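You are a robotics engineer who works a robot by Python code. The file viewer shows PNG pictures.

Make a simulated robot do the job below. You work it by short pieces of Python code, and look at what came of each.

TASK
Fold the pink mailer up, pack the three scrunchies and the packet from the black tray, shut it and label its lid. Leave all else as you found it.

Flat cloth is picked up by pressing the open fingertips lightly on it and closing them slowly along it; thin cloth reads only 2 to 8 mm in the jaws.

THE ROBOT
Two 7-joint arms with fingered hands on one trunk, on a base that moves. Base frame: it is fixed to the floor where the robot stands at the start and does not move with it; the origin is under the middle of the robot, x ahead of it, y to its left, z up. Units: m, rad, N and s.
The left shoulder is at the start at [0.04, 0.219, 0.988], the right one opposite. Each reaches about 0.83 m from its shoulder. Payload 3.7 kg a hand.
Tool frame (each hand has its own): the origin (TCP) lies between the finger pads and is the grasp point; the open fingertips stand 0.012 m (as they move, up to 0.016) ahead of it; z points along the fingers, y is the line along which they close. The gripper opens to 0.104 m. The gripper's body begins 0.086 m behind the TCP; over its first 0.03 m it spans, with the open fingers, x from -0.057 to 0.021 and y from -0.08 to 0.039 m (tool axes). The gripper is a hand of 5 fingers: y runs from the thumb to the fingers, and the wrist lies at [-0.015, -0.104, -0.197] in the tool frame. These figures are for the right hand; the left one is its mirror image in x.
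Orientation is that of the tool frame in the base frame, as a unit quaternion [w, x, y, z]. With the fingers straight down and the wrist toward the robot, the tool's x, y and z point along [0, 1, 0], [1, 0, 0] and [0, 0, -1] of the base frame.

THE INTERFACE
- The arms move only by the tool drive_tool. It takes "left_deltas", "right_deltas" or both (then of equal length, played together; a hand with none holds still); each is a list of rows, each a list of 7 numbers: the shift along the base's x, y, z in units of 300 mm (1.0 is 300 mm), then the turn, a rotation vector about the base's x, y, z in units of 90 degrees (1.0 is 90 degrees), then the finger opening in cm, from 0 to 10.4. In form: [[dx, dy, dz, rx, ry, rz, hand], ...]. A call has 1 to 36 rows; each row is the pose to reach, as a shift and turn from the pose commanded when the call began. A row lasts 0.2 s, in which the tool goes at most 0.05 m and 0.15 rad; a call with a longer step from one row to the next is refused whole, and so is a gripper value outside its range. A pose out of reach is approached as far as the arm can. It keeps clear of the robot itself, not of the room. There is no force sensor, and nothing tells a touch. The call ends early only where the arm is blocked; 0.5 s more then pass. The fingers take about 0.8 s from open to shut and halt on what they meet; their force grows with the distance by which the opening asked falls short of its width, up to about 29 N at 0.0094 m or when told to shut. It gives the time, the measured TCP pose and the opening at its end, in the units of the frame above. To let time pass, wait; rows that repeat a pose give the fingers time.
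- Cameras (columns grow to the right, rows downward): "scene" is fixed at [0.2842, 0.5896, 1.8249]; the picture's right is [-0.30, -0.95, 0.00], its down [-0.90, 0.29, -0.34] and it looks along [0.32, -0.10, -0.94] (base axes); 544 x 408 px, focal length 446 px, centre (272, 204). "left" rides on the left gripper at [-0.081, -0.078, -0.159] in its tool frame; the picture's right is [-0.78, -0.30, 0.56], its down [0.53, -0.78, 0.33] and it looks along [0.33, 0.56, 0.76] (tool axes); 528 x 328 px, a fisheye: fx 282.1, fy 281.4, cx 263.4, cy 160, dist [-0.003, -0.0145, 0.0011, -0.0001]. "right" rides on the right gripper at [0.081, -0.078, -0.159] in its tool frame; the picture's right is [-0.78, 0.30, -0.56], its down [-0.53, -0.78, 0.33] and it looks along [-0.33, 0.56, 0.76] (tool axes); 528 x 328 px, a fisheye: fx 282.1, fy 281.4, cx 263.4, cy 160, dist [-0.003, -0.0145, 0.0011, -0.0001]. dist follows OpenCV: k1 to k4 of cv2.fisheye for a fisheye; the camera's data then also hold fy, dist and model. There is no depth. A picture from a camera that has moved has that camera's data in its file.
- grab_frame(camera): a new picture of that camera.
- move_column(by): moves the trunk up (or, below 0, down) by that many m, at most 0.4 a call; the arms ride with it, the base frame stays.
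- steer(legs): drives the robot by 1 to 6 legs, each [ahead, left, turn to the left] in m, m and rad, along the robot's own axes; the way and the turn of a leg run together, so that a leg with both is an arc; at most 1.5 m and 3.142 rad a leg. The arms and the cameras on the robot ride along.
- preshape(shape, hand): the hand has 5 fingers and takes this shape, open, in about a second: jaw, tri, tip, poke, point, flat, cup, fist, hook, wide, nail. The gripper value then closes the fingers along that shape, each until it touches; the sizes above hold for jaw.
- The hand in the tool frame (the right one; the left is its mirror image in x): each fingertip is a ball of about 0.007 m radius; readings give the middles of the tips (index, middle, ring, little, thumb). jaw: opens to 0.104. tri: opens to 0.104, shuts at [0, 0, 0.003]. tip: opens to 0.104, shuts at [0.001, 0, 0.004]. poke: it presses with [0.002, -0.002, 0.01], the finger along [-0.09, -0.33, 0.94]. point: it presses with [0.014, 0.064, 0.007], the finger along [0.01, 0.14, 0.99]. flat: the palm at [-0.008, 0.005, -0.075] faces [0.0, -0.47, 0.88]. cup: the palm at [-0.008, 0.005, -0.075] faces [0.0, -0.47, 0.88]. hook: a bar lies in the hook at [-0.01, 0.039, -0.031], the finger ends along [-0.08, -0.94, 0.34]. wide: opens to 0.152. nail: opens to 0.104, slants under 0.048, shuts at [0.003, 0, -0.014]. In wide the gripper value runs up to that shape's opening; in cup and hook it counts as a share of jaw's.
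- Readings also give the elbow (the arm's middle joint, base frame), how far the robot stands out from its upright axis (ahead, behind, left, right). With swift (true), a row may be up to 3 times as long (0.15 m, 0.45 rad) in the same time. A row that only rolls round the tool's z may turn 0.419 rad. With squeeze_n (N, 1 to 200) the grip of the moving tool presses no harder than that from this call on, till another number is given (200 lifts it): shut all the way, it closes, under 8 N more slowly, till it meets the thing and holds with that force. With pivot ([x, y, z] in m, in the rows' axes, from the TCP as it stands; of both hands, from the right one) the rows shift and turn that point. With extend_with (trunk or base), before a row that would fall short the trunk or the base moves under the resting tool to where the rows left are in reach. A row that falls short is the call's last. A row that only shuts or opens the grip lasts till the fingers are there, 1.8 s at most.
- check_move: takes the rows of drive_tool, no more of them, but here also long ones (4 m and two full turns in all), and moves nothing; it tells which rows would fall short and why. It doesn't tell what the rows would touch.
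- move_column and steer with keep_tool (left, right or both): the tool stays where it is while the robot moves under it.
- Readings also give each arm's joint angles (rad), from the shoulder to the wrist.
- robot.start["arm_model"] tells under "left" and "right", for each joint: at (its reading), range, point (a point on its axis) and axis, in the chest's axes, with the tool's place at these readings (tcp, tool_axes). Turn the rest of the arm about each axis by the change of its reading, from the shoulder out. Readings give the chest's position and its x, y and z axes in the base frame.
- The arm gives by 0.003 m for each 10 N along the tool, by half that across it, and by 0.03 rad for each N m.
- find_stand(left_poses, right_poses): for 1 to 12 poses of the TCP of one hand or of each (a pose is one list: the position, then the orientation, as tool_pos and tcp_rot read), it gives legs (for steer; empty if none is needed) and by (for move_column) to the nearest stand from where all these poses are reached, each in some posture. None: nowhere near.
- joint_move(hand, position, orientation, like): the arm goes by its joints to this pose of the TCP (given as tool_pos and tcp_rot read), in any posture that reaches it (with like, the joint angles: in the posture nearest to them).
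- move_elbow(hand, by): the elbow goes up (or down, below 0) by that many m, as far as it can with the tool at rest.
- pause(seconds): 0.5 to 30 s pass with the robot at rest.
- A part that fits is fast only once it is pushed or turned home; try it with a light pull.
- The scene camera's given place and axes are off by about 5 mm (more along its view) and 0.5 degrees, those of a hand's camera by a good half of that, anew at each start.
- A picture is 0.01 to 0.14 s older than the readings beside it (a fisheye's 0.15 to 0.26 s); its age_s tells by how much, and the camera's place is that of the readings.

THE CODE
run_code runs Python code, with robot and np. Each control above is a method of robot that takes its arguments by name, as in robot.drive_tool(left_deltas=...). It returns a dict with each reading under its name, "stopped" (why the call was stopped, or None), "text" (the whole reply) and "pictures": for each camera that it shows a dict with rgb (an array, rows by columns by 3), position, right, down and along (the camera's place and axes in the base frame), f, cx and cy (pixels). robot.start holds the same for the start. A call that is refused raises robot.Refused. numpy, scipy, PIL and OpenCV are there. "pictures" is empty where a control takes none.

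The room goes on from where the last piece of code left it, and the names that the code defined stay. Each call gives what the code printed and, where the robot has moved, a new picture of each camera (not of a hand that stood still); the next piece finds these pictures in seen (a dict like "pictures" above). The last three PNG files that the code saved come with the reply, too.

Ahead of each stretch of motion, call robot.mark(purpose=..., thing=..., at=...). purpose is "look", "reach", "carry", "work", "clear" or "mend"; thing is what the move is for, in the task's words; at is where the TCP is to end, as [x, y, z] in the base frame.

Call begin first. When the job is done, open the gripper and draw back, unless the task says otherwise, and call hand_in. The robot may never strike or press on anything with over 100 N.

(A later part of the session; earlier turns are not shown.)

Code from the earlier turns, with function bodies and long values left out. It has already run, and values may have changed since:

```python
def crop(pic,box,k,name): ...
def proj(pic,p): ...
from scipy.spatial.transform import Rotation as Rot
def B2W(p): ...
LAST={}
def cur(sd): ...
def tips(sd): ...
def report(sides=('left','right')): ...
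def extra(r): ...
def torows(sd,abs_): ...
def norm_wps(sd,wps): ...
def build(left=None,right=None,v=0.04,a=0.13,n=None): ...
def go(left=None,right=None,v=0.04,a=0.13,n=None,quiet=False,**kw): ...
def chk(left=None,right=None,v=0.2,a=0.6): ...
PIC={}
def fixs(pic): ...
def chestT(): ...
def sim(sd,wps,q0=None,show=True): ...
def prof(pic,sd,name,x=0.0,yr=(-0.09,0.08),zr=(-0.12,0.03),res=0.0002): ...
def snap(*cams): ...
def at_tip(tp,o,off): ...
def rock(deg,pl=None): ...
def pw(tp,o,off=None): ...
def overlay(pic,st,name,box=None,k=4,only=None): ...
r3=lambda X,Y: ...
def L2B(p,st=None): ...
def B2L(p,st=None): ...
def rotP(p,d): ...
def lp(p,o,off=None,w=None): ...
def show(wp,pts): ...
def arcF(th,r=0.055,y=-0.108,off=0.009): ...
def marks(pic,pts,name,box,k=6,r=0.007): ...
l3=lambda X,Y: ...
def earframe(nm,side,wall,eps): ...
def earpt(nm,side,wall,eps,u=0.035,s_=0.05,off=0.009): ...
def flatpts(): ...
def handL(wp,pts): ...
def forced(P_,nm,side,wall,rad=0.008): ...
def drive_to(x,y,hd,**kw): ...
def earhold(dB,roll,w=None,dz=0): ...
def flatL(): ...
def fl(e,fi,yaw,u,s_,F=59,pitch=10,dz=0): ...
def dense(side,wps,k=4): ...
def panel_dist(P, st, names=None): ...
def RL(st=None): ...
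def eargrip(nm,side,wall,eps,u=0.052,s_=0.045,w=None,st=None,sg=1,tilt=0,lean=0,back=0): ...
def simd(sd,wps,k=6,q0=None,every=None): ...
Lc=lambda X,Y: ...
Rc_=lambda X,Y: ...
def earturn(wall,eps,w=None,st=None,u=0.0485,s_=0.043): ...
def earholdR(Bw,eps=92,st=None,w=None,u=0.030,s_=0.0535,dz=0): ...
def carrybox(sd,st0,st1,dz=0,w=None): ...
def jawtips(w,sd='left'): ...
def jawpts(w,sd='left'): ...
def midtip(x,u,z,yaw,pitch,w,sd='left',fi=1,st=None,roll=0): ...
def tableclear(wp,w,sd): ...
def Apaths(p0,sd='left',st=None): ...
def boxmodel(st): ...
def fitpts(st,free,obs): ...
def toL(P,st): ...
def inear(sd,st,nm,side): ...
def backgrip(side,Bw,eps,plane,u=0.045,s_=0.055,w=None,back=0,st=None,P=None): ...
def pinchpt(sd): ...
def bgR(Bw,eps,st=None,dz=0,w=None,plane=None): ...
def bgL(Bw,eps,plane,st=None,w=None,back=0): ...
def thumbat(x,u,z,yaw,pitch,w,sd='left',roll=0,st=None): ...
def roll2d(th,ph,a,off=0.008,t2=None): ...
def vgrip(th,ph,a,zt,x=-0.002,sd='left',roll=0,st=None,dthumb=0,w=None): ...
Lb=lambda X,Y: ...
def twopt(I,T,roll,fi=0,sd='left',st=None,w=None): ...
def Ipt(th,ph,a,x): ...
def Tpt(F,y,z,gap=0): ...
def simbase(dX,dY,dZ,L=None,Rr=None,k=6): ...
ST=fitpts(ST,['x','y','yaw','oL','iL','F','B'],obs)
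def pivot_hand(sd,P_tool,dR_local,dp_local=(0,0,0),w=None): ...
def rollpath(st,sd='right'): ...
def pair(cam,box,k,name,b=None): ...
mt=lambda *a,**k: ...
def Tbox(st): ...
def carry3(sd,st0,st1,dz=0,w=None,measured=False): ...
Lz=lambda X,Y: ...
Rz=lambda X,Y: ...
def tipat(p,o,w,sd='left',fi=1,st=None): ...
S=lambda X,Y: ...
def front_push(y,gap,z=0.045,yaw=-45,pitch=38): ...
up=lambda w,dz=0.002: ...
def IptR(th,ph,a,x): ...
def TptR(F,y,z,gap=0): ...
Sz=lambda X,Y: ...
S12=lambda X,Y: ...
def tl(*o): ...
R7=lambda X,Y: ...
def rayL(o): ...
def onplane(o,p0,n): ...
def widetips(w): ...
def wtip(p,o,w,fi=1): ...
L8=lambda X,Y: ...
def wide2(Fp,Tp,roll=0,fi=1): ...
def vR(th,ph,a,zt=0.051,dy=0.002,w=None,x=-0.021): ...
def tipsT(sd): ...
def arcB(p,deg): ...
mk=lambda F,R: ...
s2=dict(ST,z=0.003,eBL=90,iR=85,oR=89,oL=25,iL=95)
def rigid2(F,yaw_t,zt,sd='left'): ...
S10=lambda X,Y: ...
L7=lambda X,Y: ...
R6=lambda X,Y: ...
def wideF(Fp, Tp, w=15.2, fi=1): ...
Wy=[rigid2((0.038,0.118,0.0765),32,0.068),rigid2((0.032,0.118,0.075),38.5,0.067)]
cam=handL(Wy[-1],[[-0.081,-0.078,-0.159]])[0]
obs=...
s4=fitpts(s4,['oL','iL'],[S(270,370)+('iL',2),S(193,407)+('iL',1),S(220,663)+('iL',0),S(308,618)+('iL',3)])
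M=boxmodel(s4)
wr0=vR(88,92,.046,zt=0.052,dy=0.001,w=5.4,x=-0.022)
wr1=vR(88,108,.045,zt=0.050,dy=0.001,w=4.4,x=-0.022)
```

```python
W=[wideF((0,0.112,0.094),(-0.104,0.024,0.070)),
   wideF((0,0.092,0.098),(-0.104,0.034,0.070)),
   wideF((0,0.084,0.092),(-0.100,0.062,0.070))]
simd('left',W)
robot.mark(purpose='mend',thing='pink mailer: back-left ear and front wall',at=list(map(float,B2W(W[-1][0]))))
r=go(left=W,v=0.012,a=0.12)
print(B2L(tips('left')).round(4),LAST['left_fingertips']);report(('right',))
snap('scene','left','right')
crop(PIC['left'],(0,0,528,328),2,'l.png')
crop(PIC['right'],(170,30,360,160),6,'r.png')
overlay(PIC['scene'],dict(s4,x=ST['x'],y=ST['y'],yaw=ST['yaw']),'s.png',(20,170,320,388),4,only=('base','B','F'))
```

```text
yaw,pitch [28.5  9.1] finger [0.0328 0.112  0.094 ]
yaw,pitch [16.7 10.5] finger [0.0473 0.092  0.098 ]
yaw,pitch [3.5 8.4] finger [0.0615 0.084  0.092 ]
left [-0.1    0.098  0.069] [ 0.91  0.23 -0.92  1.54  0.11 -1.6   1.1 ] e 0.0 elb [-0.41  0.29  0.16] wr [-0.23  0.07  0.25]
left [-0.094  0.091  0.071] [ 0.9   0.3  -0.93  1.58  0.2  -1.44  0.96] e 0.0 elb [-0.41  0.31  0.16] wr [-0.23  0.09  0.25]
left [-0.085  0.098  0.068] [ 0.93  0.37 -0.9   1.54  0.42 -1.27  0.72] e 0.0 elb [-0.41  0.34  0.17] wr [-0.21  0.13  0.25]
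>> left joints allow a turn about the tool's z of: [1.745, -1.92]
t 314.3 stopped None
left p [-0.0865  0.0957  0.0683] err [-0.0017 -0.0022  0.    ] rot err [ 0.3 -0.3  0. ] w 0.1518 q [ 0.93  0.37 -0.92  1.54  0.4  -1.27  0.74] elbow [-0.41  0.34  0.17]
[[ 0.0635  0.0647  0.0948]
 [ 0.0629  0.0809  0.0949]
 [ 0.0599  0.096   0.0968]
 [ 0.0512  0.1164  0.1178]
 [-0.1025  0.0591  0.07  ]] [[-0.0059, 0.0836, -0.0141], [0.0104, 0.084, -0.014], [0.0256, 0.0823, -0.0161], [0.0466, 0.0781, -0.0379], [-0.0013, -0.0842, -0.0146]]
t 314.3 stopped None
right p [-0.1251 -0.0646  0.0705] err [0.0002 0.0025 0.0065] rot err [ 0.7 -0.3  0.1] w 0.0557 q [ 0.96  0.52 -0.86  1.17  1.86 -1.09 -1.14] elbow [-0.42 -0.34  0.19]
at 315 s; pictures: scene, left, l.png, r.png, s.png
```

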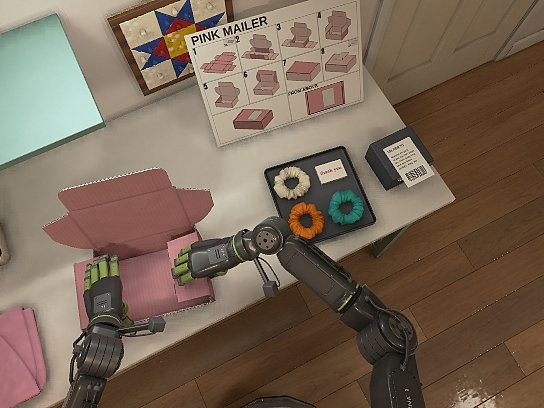

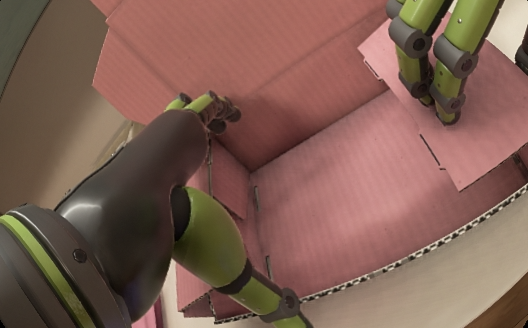

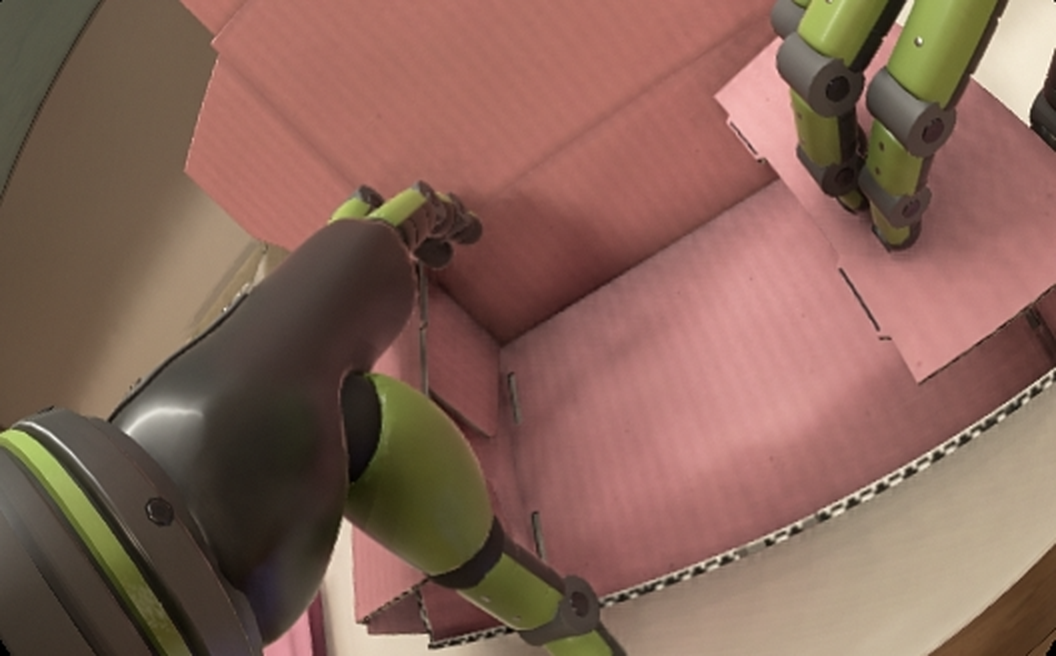

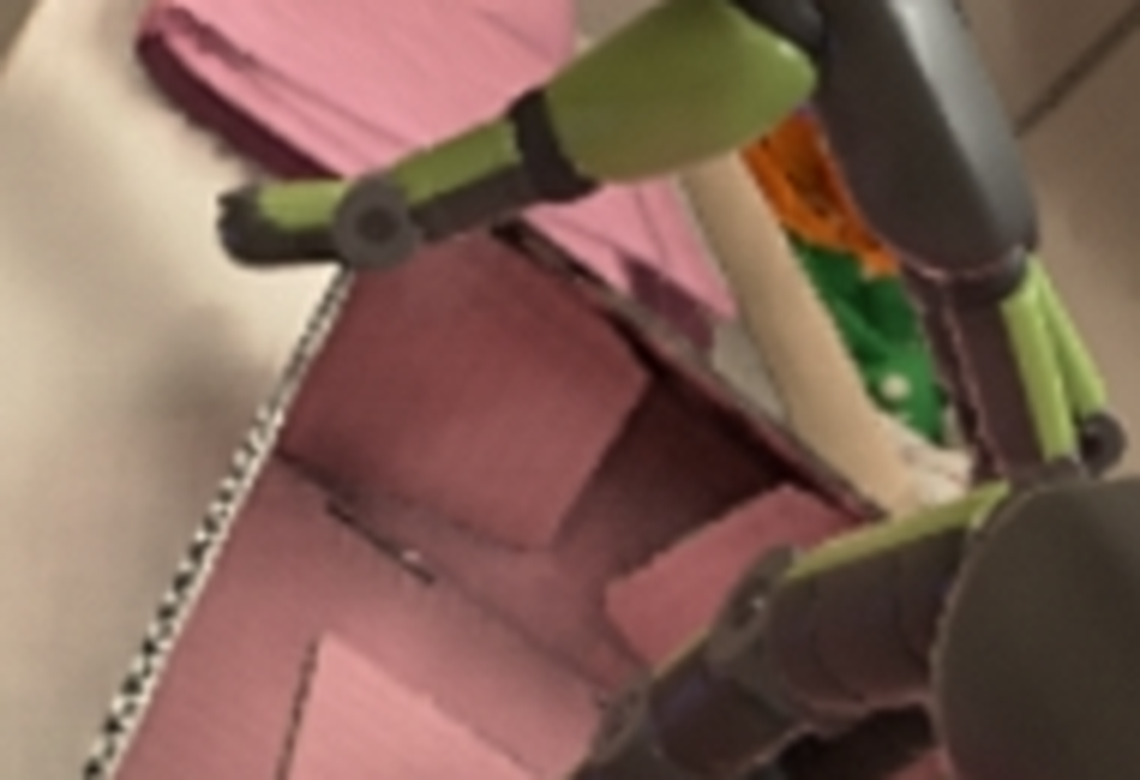

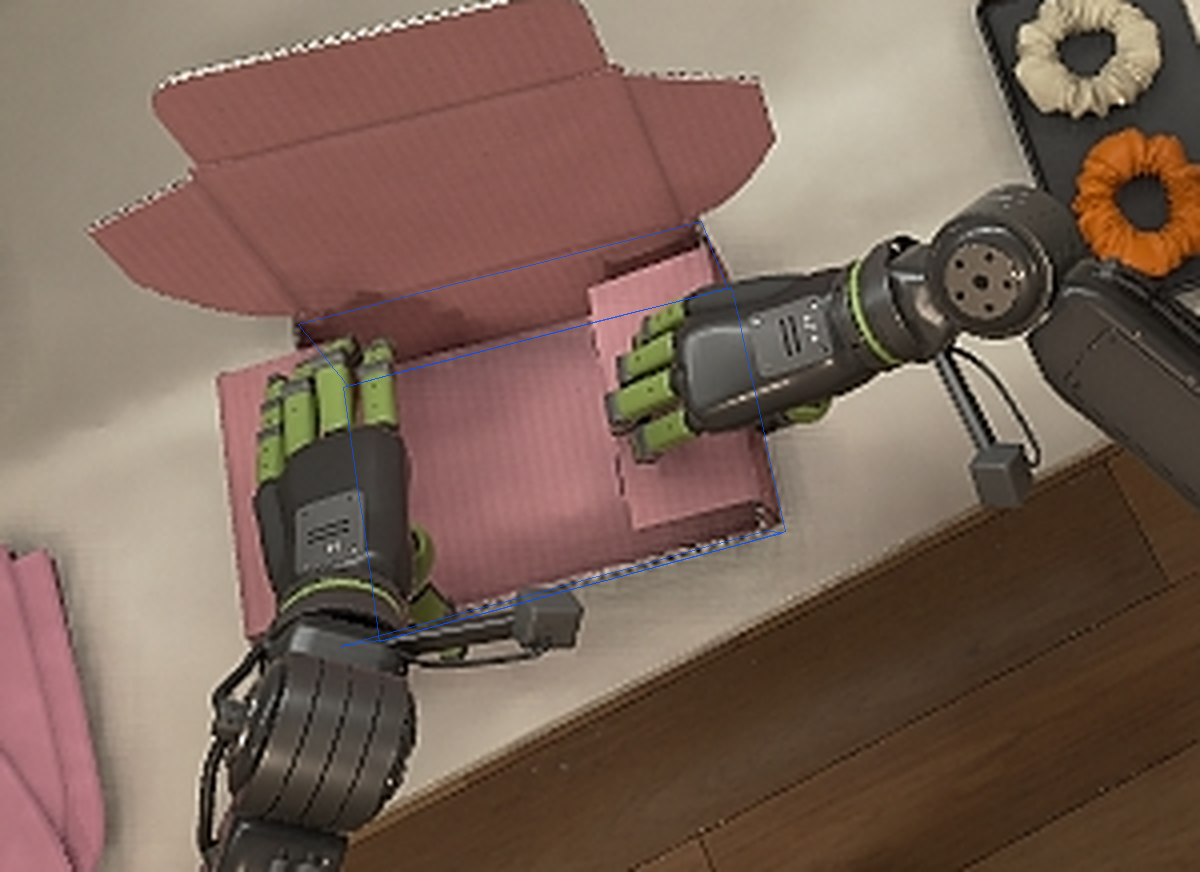

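```python
R6b=lambda X,Y:(PIC['right'],170+X/6-0.5,30+Y/6-0.5)
def lineLR(l1,l2,r1,r2):
    a,d1=rayL(l1);_,d2=rayL(l2);n1=np.cross(d1,d2);out=[]
    for r_ in (r1,r2): out.append(onplane(r_,a,n1).round(4))
    return out
print(lineLR(Lc(421,280),Lc(415,586),R6b(600,293),R6b(860,500)))
print(tl(Lc(358,622),S(247,640)))
crop(PIC['left'],(165,85,305,325),5,'l.png')
```

```text
[array([-0.0376,  0.1055,  0.089 ]), array([0.0323, 0.094 , 0.093 ])]
(array([-0.0665,  0.1695,  0.066 ]), array([0.0003, 0.0003]))
at 315 s; pictures: l.png
```

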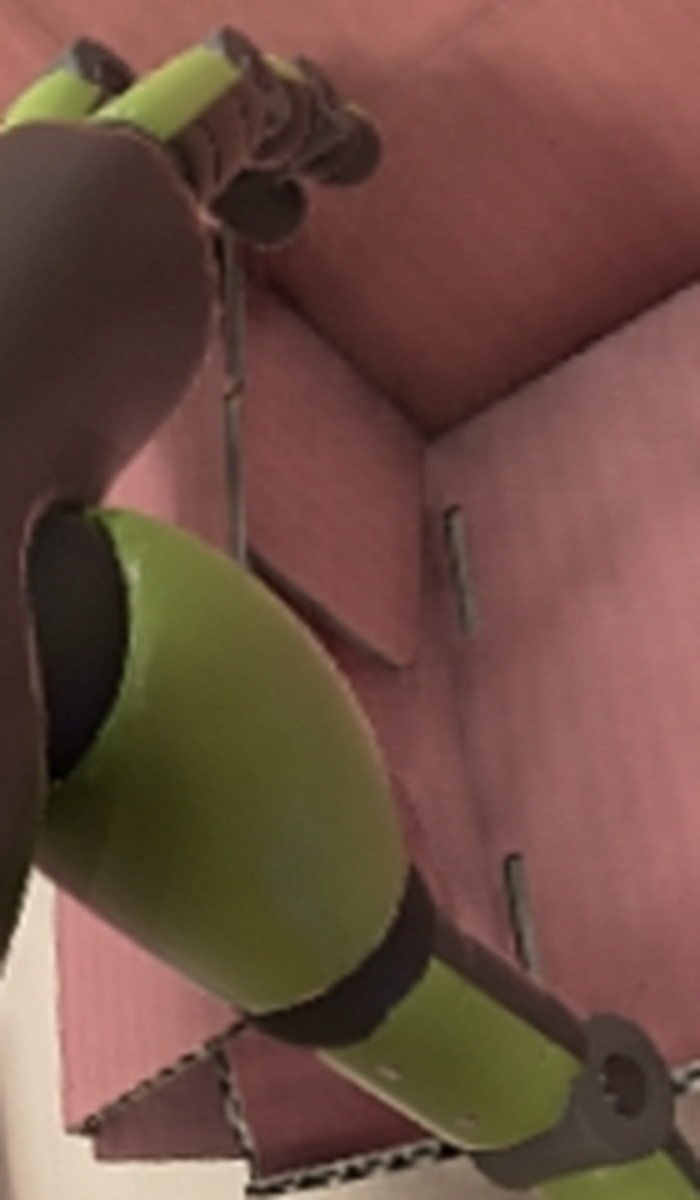

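```python
W=[wideF((0,0.082,0.103),(-0.100,0.062,0.070)),
   wideF((0,0.068,0.100),(-0.100,0.058,0.070)),
   wideF((0,0.068,0.087),(-0.100,0.058,0.070))]
r=go(left=W,v=0.012,a=0.12)
print(B2L(tips('left')).round(4),LAST['left_fingertips'])
snap('scene','left','right')
crop(PIC['left'],(165,85,305,325),5,'l.png')
crop(PIC['right'],(170,30,360,160),6,'r.png')
crop(PIC['scene'],(20,170,320,388),4,'s.png')
```

```text
yaw,pitch [ 2.9 12.3] finger [0.0599 0.082  0.103 ]
yaw,pitch [-0.7 11.2] finger [0.0614 0.068  0.1   ]
yaw,pitch [-0.7  6.6] finger [0.0633 0.068  0.087 ]
>> left joints allow a turn about the tool's z of: [1.745, -1.92]
t 315.9 stopped None
left p [-0.0889  0.0867  0.0653] err [-0.0022 -0.0011 -0.0004] rot err [0.2 0.1 0.1] w 0.1518 q [ 0.95  0.36 -0.92  1.51  0.48 -1.25  0.65] elbow [-0.41  0.33  0.18]
[[ 0.0636  0.0496  0.0887]
 [ 0.0641  0.0659  0.0887]
 [ 0.0635  0.0827  0.0915]
 [ 0.056   0.1021  0.1119]
 [-0.1031  0.0588  0.0721]] [[-0.0059, 0.0836, -0.0141], [0.0104, 0.084, -0.014], [0.0272, 0.0835, -0.0168], [0.0466, 0.0781, -0.0379], [0.0014, -0.084, -0.0164]]
at 316 s; pictures: scene, left, l.png, r.png, s.png
```

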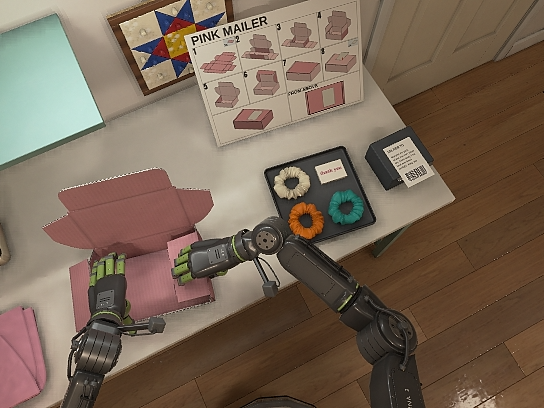

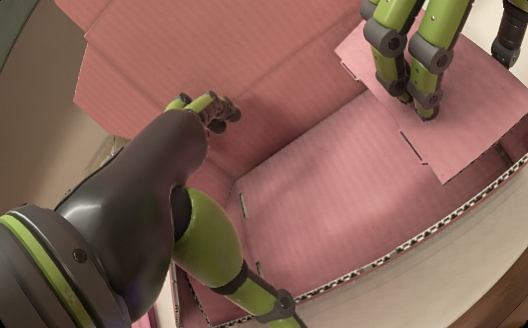

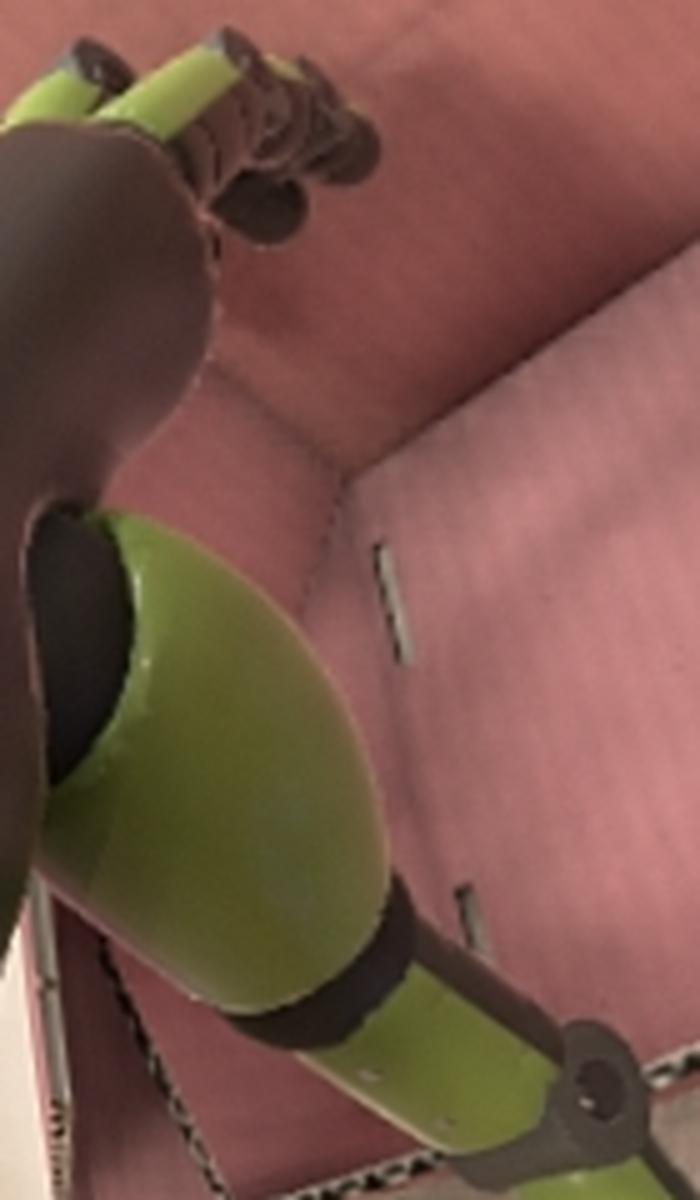

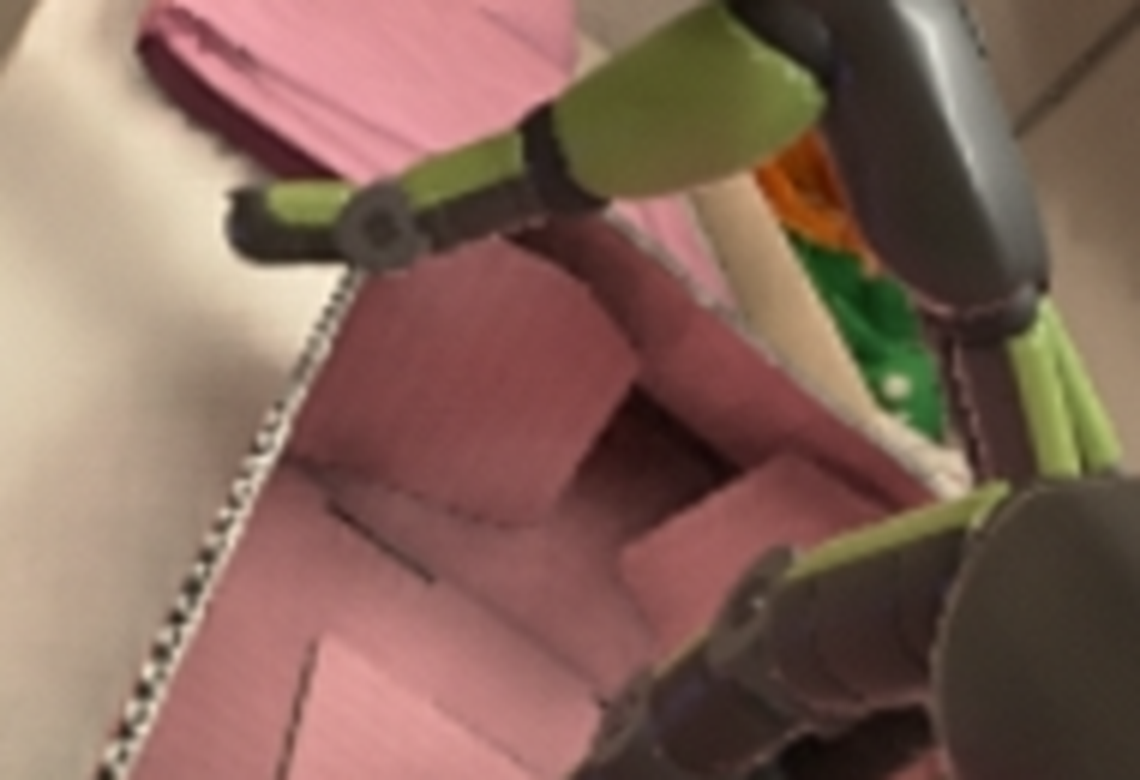

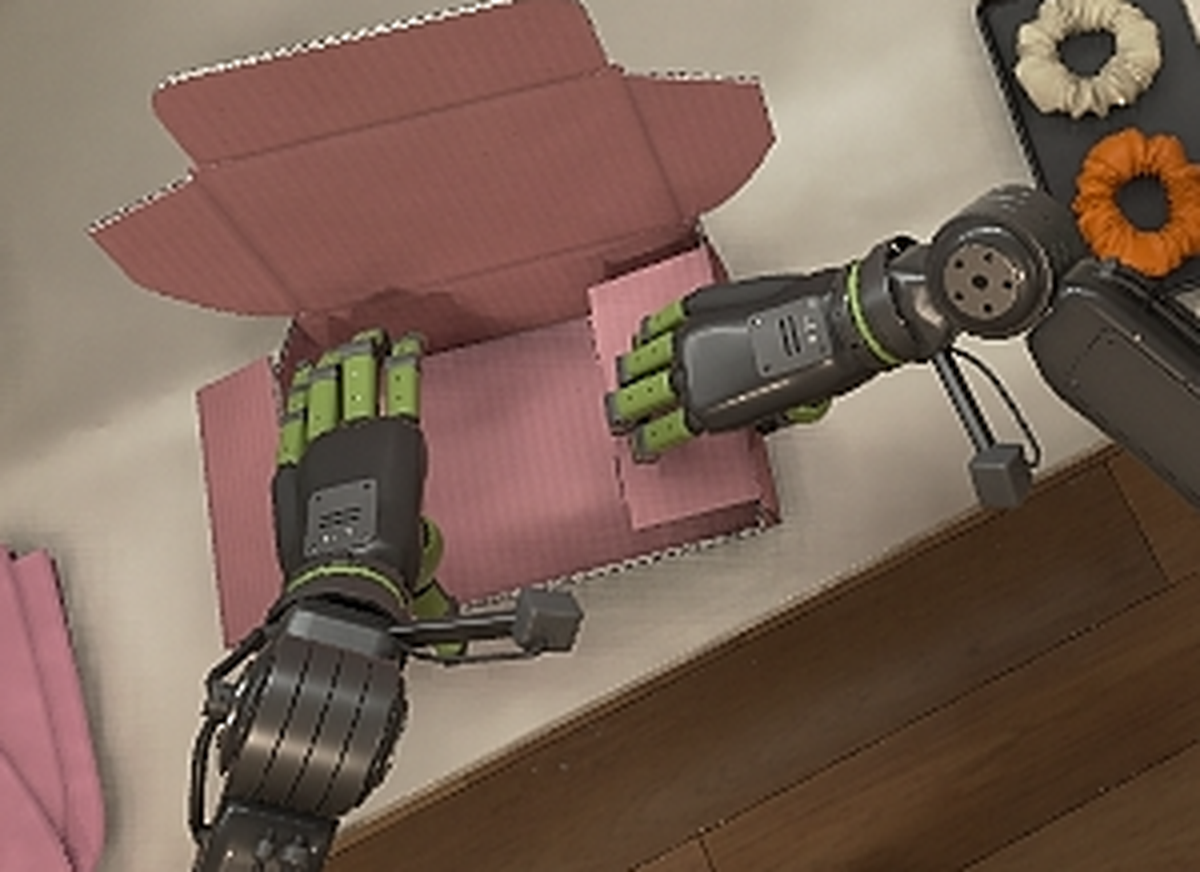

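```python
L5=lambda X,Y:(PIC['left'],165+X/5-0.5,85+Y/5-0.5)
obs=[S(195,165)+('lid',2),S(610,66)+('lid',3),S(298,316)+('B',2),S(780,522)+('base',0),L5(345,478)+('base',2),L5(222,1210)+('F',2),R6b(280,457)+('base',3),(PIC['right'],151,245)+('base',0)]
s4=fitpts(dict(s2,B=73,F=83),['x','y','yaw','B','F'],obs)
ST.update(x=s4['x'],y=s4['y'],yaw=s4['yaw']);s2.update(x=ST['x'],y=ST['y'],yaw=ST['yaw'])
print(B2L(tips('left')).round(4))
W=[wideF((0,0.095,0.090),(-0.102,0.080,0.069)),
   wideF((0,0.1225,0.0915),(-0.099,0.103,0.070))]
r=go(left=W,v=0.012,a=0.12)
print(B2L(tips('left')).round(4),LAST['left_fingertips']);report(('right',))
snap('scene','left','right')
crop(PIC['left'],(165,55,305,235),6,'l.png')
crop(PIC['right'],(170,30,360,160),6,'r.png')
overlay(PIC['scene'],s4,'s.png',(20,170,320,388),4,only=('base','B','F'))
```

```text
{'x': -0.0765, 'y': 0.0273, 'yaw': -11.8917, 'B': 73.6916, 'F': 80.1778} res [-0.4  0.5  1.9 -0.6 -0.6 -0.4  0.5 -0.   0.  -0.8  1.  -0.3 -3.  -0.4  1.3 -2.2]
[[ 0.057   0.0489  0.0887]
 [ 0.0576  0.0652  0.0887]
 [ 0.0569  0.082   0.0915]
 [ 0.0493  0.1014  0.1119]
 [-0.1097  0.0578  0.0721]]
yaw,pitch [1.1 8.1] finger [0.0604 0.095  0.09  ]
yaw,pitch [2.6 8.2] finger [0.0629 0.1225 0.0915]
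>> left joints allow a turn about the tool's z of: [1.571, -1.92]
t 317.5 stopped None
left p [-0.0717  0.133   0.0692] err [-0.0027 -0.003   0.0012] rot err [0.1 0.3 0.1] w 0.1517 q [ 0.95  0.44 -0.9   1.5   0.51 -1.2   0.64] elbow [-0.42  0.35  0.18]
[[ 0.064   0.1024  0.0947]
 [ 0.0636  0.1187  0.0947]
 [ 0.0619  0.1354  0.0974]
 [ 0.0528  0.1544  0.1175]
 [-0.1027  0.1002  0.0726]] [[-0.0059, 0.0836, -0.0141], [0.0104, 0.084, -0.014], [0.0272, 0.0835, -0.0168], [0.0466, 0.0781, -0.0379], [-0.0002, -0.0844, -0.0152]]
t 317.5 stopped None
right p [-0.1251 -0.0647  0.0703] err [0.0002 0.0024 0.0063] rot err [ 0.7 -0.5 -0.1] w 0.0556 q [ 0.96  0.52 -0.86  1.17  1.86 -1.09 -1.14] elbow [-0.42 -0.34  0.19]
at 318 s; pictures: scene, left, l.png, r.png, s.png
```

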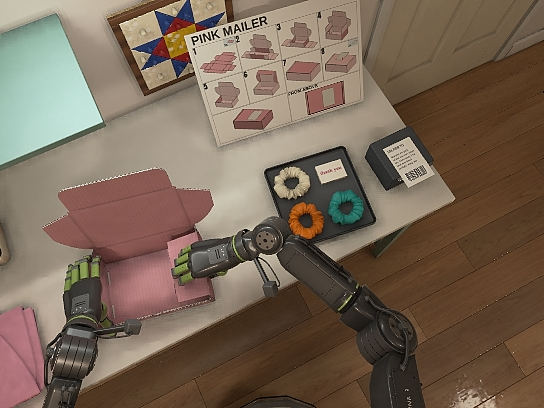

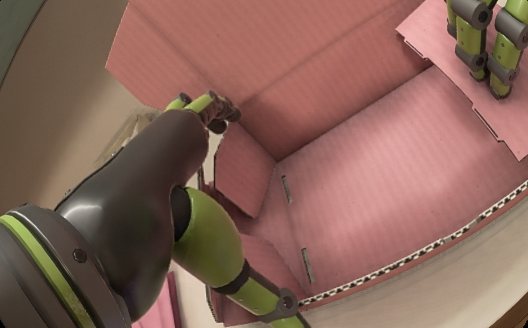

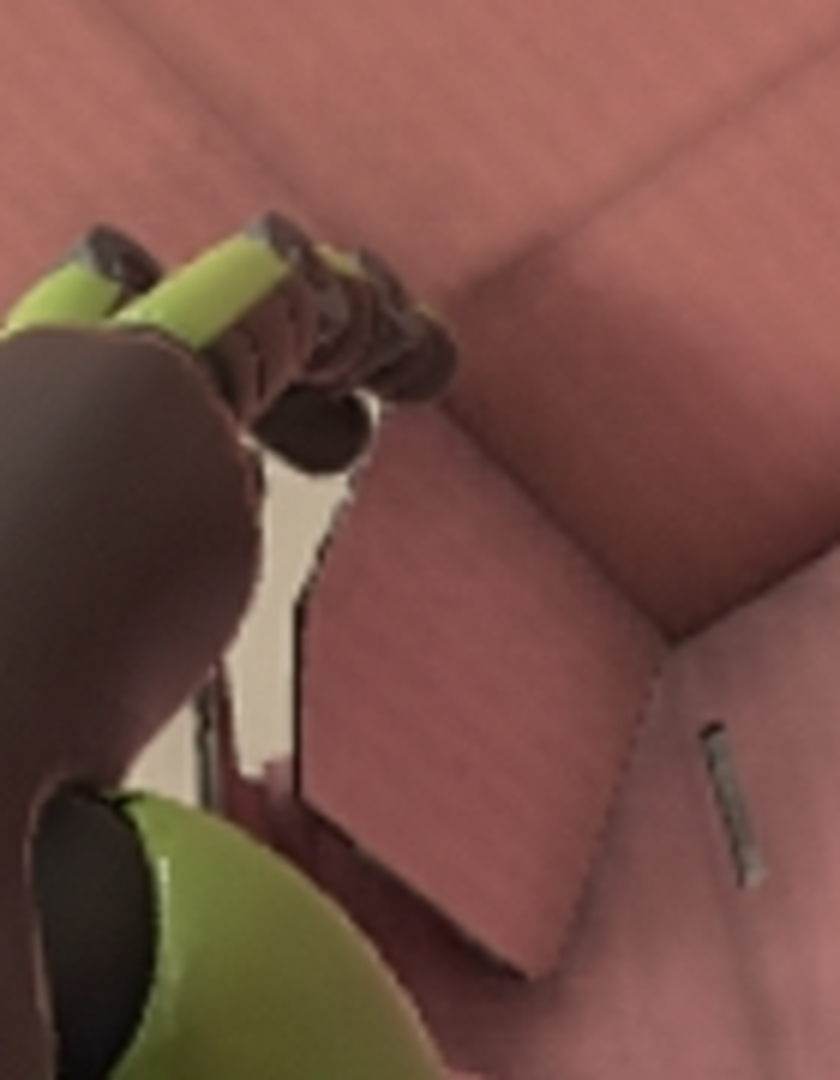

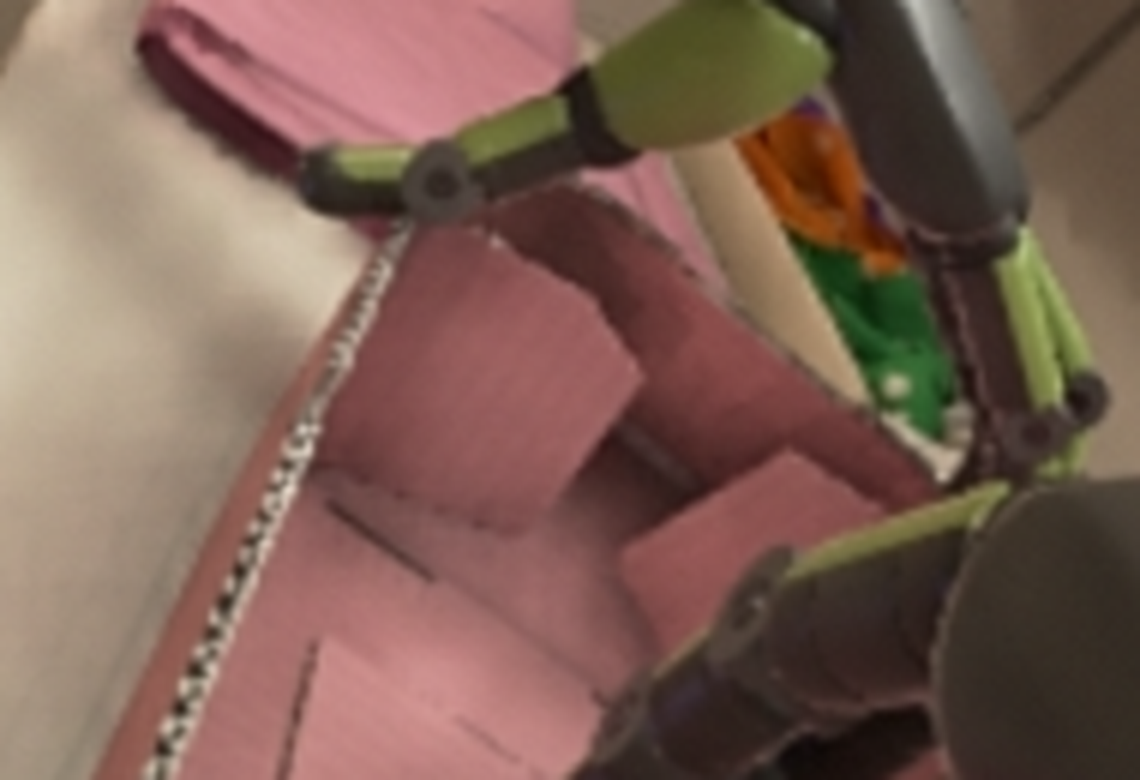

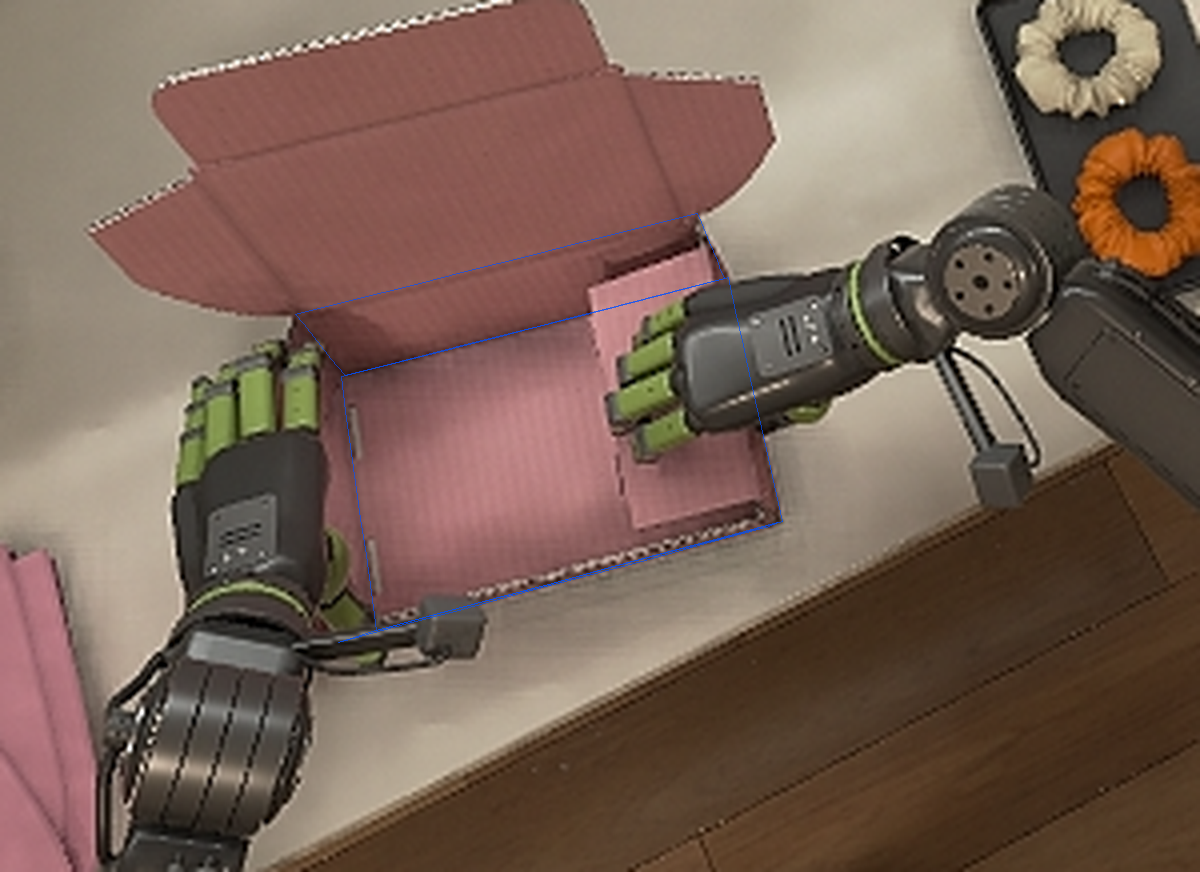

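```python
L6=lambda X,Y:(PIC['left'],165+X/6-0.5,55+Y/6-0.5)
t=tips('left')[1];u,v=proj(PIC['left'],B2W(t));dl=np.array([(u+0.5-165)*6,(v+0.5-55)*6])-[324,428];print(dl)
print('ftop',tl(L6(*(np.array([300,795])+dl)),R6b(790-12,448)),'fbot',tl(L6(*(np.array([535,978])+dl)),R6b(622-12,552)))
for q,zs in [((300,600),(0.084,0.086)),((328,540),(0.082,0.084)),((352,485),(0.080,0.082)),((380,410),(0.077,0.079))]:
    a,d=rayL(L6(*(np.array(q)+dl)));print([(a+d*(z-a[2])/d[2]).round(4).tolist() for z in zs])
```

```text
[-1.5621  1.9902]
ftop (array([0.023 , 0.1447, 0.076 ]), array([0.0011, 0.0011])) fbot (array([0.011 , 0.1451, 0.0267]), array([0.0013, 0.0013]))
[[0.0489, 0.135, 0.084], [0.0464, 0.1332, 0.086]]
[[0.0587, 0.1304, 0.082], [0.0562, 0.1288, 0.084]]
[[0.0686, 0.1264, 0.08], [0.0659, 0.1249, 0.082]]
[[0.0839, 0.1217, 0.077], [0.0811, 0.1202, 0.079]]
at 318 s; pictures: none, as the robot has not moved
```

```python
c1=B2L(cur('left')[0])+(RL().T@cur('left')[1])@tipsT('left').T.T.T if False else handL(cur('left'),tipsT('left'));print(c1.round(4))
w1=rigid2((0.070,0.121,0.090),6.5,0.0705);w2=rigid2((0.070,0.121,0.079),6.5,0.0705)
print(handL(w2,tipsT('left')).round(4))
r=go(left=[w1,w2],n=[1,3])
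print(B2L(tips('left')).round(4),LAST['left_fingertips']);report(('right',))
snap('scene','left','right')
crop(PIC['left'],(165,55,305,235),6,'l.png')
crop(PIC['right'],(170,30,360,160),6,'r.png')
overlay(PIC['scene'],s4,'s.png',(20,170,320,388),4,only=('base','B','F'))
```

```text
[[ 0.0659  0.1057  0.094 ]
 [ 0.0656  0.122   0.0939]
 [ 0.0639  0.1388  0.0966]
 [ 0.0547  0.1578  0.1167]
 [-0.1006  0.1037  0.071 ]]
[[ 0.0704  0.1047  0.0792]
 [ 0.07    0.121   0.079 ]
 [ 0.0685  0.1378  0.0817]
 [ 0.0609  0.1569  0.1023]
 [-0.0974  0.1019  0.0705]]
>> left joints allow a turn about the tool's z of: [1.396, -1.745]
t 318.7 stopped None
left p [-0.0682  0.1335  0.0621] err [-0.0014 -0.0005  0.0019] rot err [0.1 0.5 0.1] w 0.1518 q [ 0.99  0.4  -0.9   1.4   0.58 -1.24  0.59] elbow [-0.4   0.34  0.19]
[[ 0.0693  0.104   0.0803]
 [ 0.0688  0.1203  0.0802]
 [ 0.0673  0.1371  0.0829]
 [ 0.0599  0.1562  0.1036]
 [-0.0986  0.1011  0.0732]] [[-0.0059, 0.0836, -0.0141], [0.0104, 0.084, -0.014], [0.0272, 0.0835, -0.0168], [0.0466, 0.0781, -0.0379], [-0.0002, -0.0843, -0.0153]]
t 318.7 stopped None
right p [-0.1251 -0.0648  0.0702] err [0.0002 0.0023 0.0062] rot err [ 0.6 -0.5 -0.1] w 0.0552 q [ 0.96  0.52 -0.86  1.17  1.86 -1.09 -1.14] elbow [-0.42 -0.34  0.19]
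at 319 s; pictures: scene, left, l.png, r.png, s.png
```

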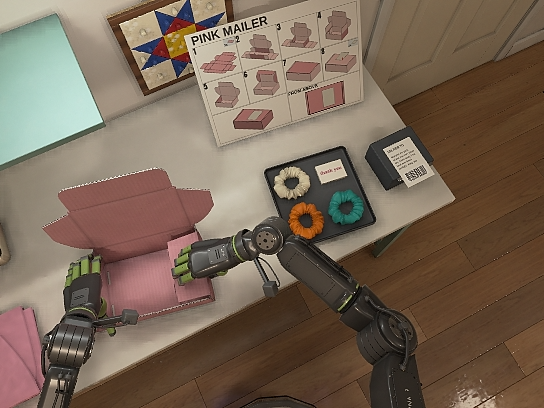

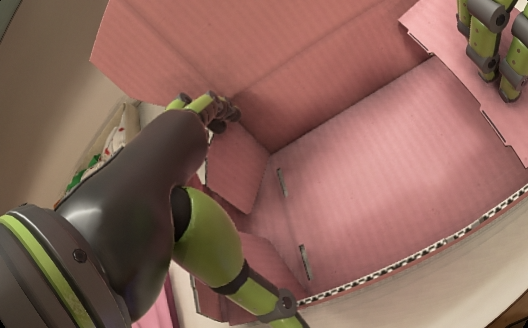

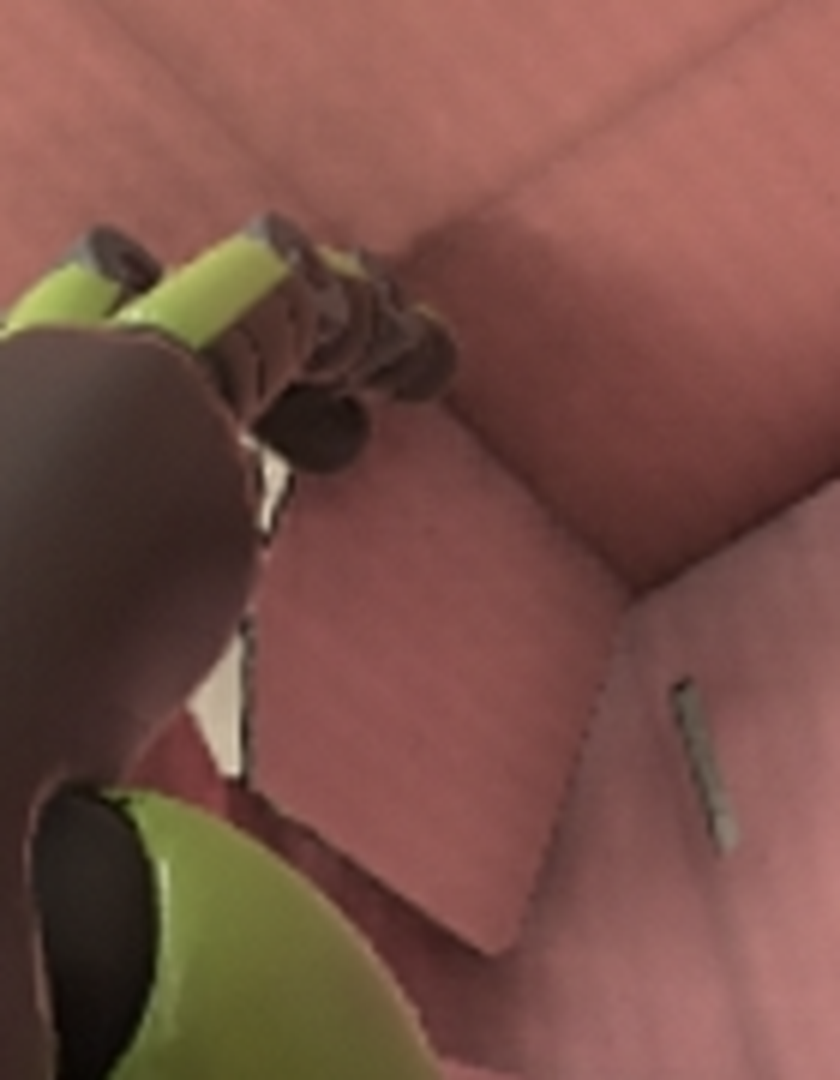

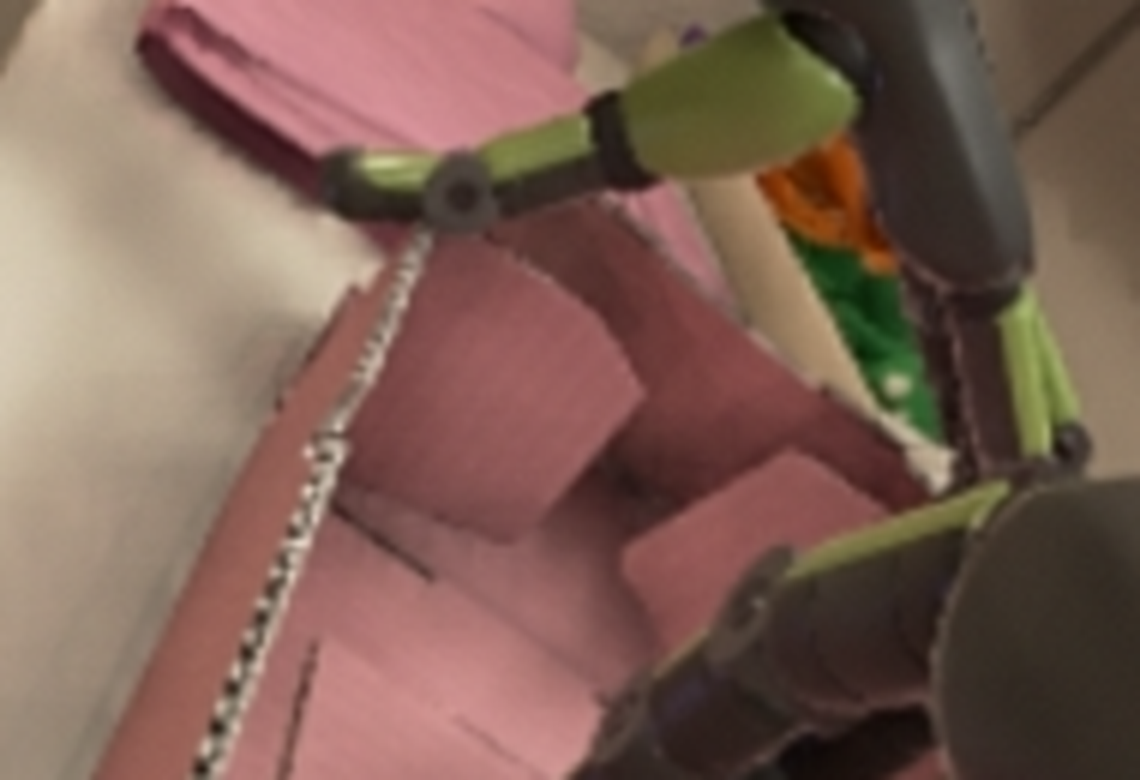

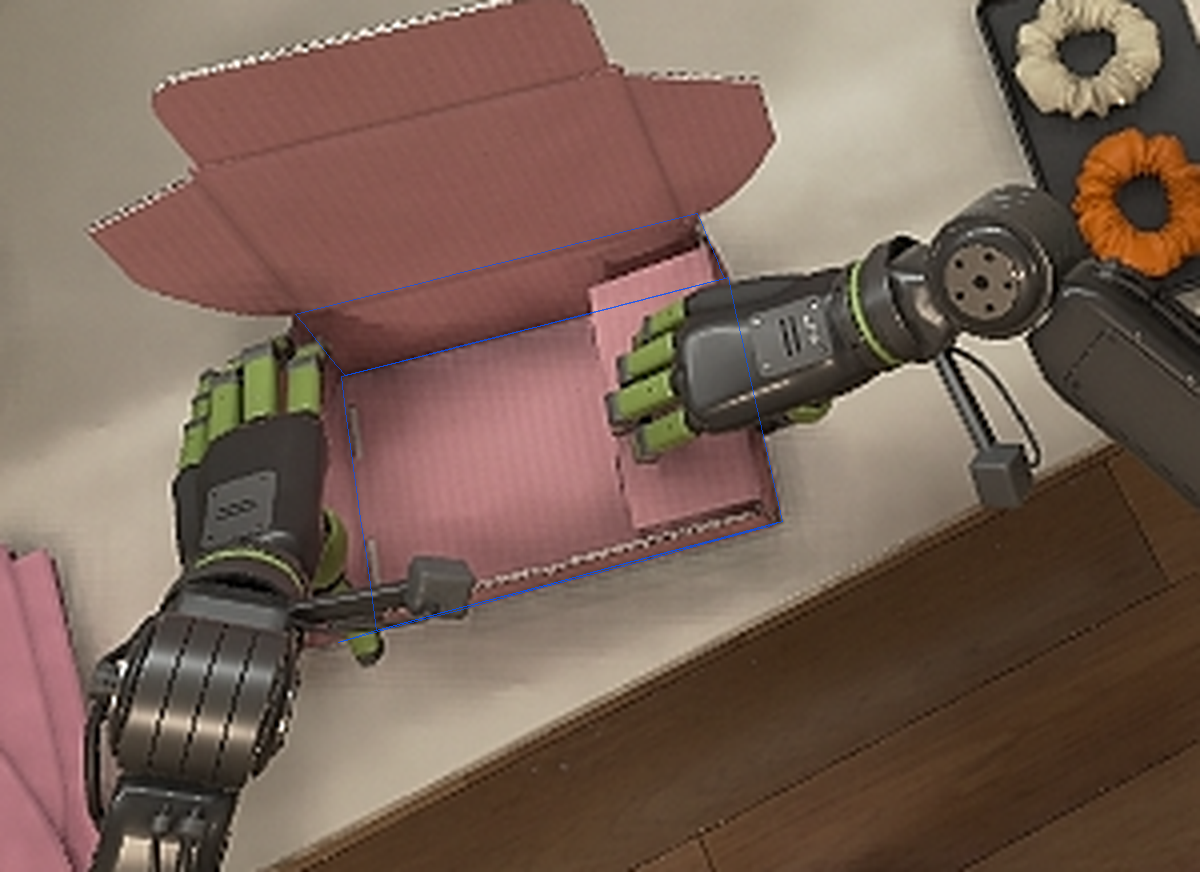

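```python
def rigid3(F,yaw_t,zt,droll=0):
    p,R,w=rigid2(F,yaw_t,zt);Rl=RL().T@R;t=tipsT('left');d=Rl@(t[1]-t[4]);d/=np.linalg.norm(d)
    Rl=Rot.from_rotvec(d*np.radians(droll)).as_matrix()@Rl
    return (L2B(np.array(F)-Rl@t[1]),RL()@Rl,w)
wa=rigid3((0.070,0.1215,0.089),6.5,0.071,-2);wb=rigid3((0.070,0.1255,0.089),7.5,0.071,-8);wc=rigid3((0.070,0.1255,0.081),7.5,0.0715,-8)
print(handL(wc,tipsT('left')).round(4));simd('left',[wa,wb,wc])
r=go(left=[wa,wb,wc],n=[2,2,3])
print(B2L(tips('left')).round(4),LAST['left_fingertips'])
snap('scene','left','right')
crop(PIC['left'],(165,55,305,235),6,'l.png')
crop(PIC['right'],(170,30,360,160),6,'r.png')
```

```text
[[ 0.0705  0.1094  0.0834]
 [ 0.07    0.1255  0.081 ]
 [ 0.0683  0.1425  0.0813]
 [ 0.0601  0.1642  0.099 ]
 [-0.0969  0.1035  0.0715]]
left [-0.065  0.134  0.066] [ 0.95  0.43 -0.87  1.45  0.56 -1.17  0.61] e 0.0 elb [-0.41  0.35  0.18] wr [-0.19  0.18  0.25]
left [-0.065  0.135  0.066] [ 0.92  0.46 -0.83  1.44  0.63 -1.12  0.61] e 0.0 elb [-0.42  0.36  0.18] wr [-0.19  0.19  0.25]
left [-0.066  0.135  0.063] [ 0.94  0.44 -0.83  1.4   0.67 -1.15  0.58] e 0.0 elb [-0.41  0.36  0.18] wr [-0.18  0.19  0.25]
>> left joints allow a turn about the tool's z of: [1.396, -1.745]
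t 320.6 stopped None
left p [-0.0665  0.134   0.065 ] err [-0.0005 -0.0009  0.0025] rot err [ 0.1 -0.1  0.3] w 0.1518 q [ 0.94  0.44 -0.83  1.41  0.65 -1.16  0.6 ] elbow [-0.41  0.36  0.18]
[[ 0.0702  0.1088  0.086 ]
 [ 0.0708  0.1254  0.0839]
 [ 0.0677  0.1419  0.084 ]
 [ 0.0593  0.1635  0.1016]
 [-0.0973  0.102   0.0738]] [[-0.0059, 0.0836, -0.0141], [0.0107, 0.0853, -0.0142], [0.0272, 0.0835, -0.0168], [0.0466, 0.0781, -0.0379], [-0.0002, -0.0843, -0.0153]]
at 321 s; pictures: scene, left, l.png, r.png
```

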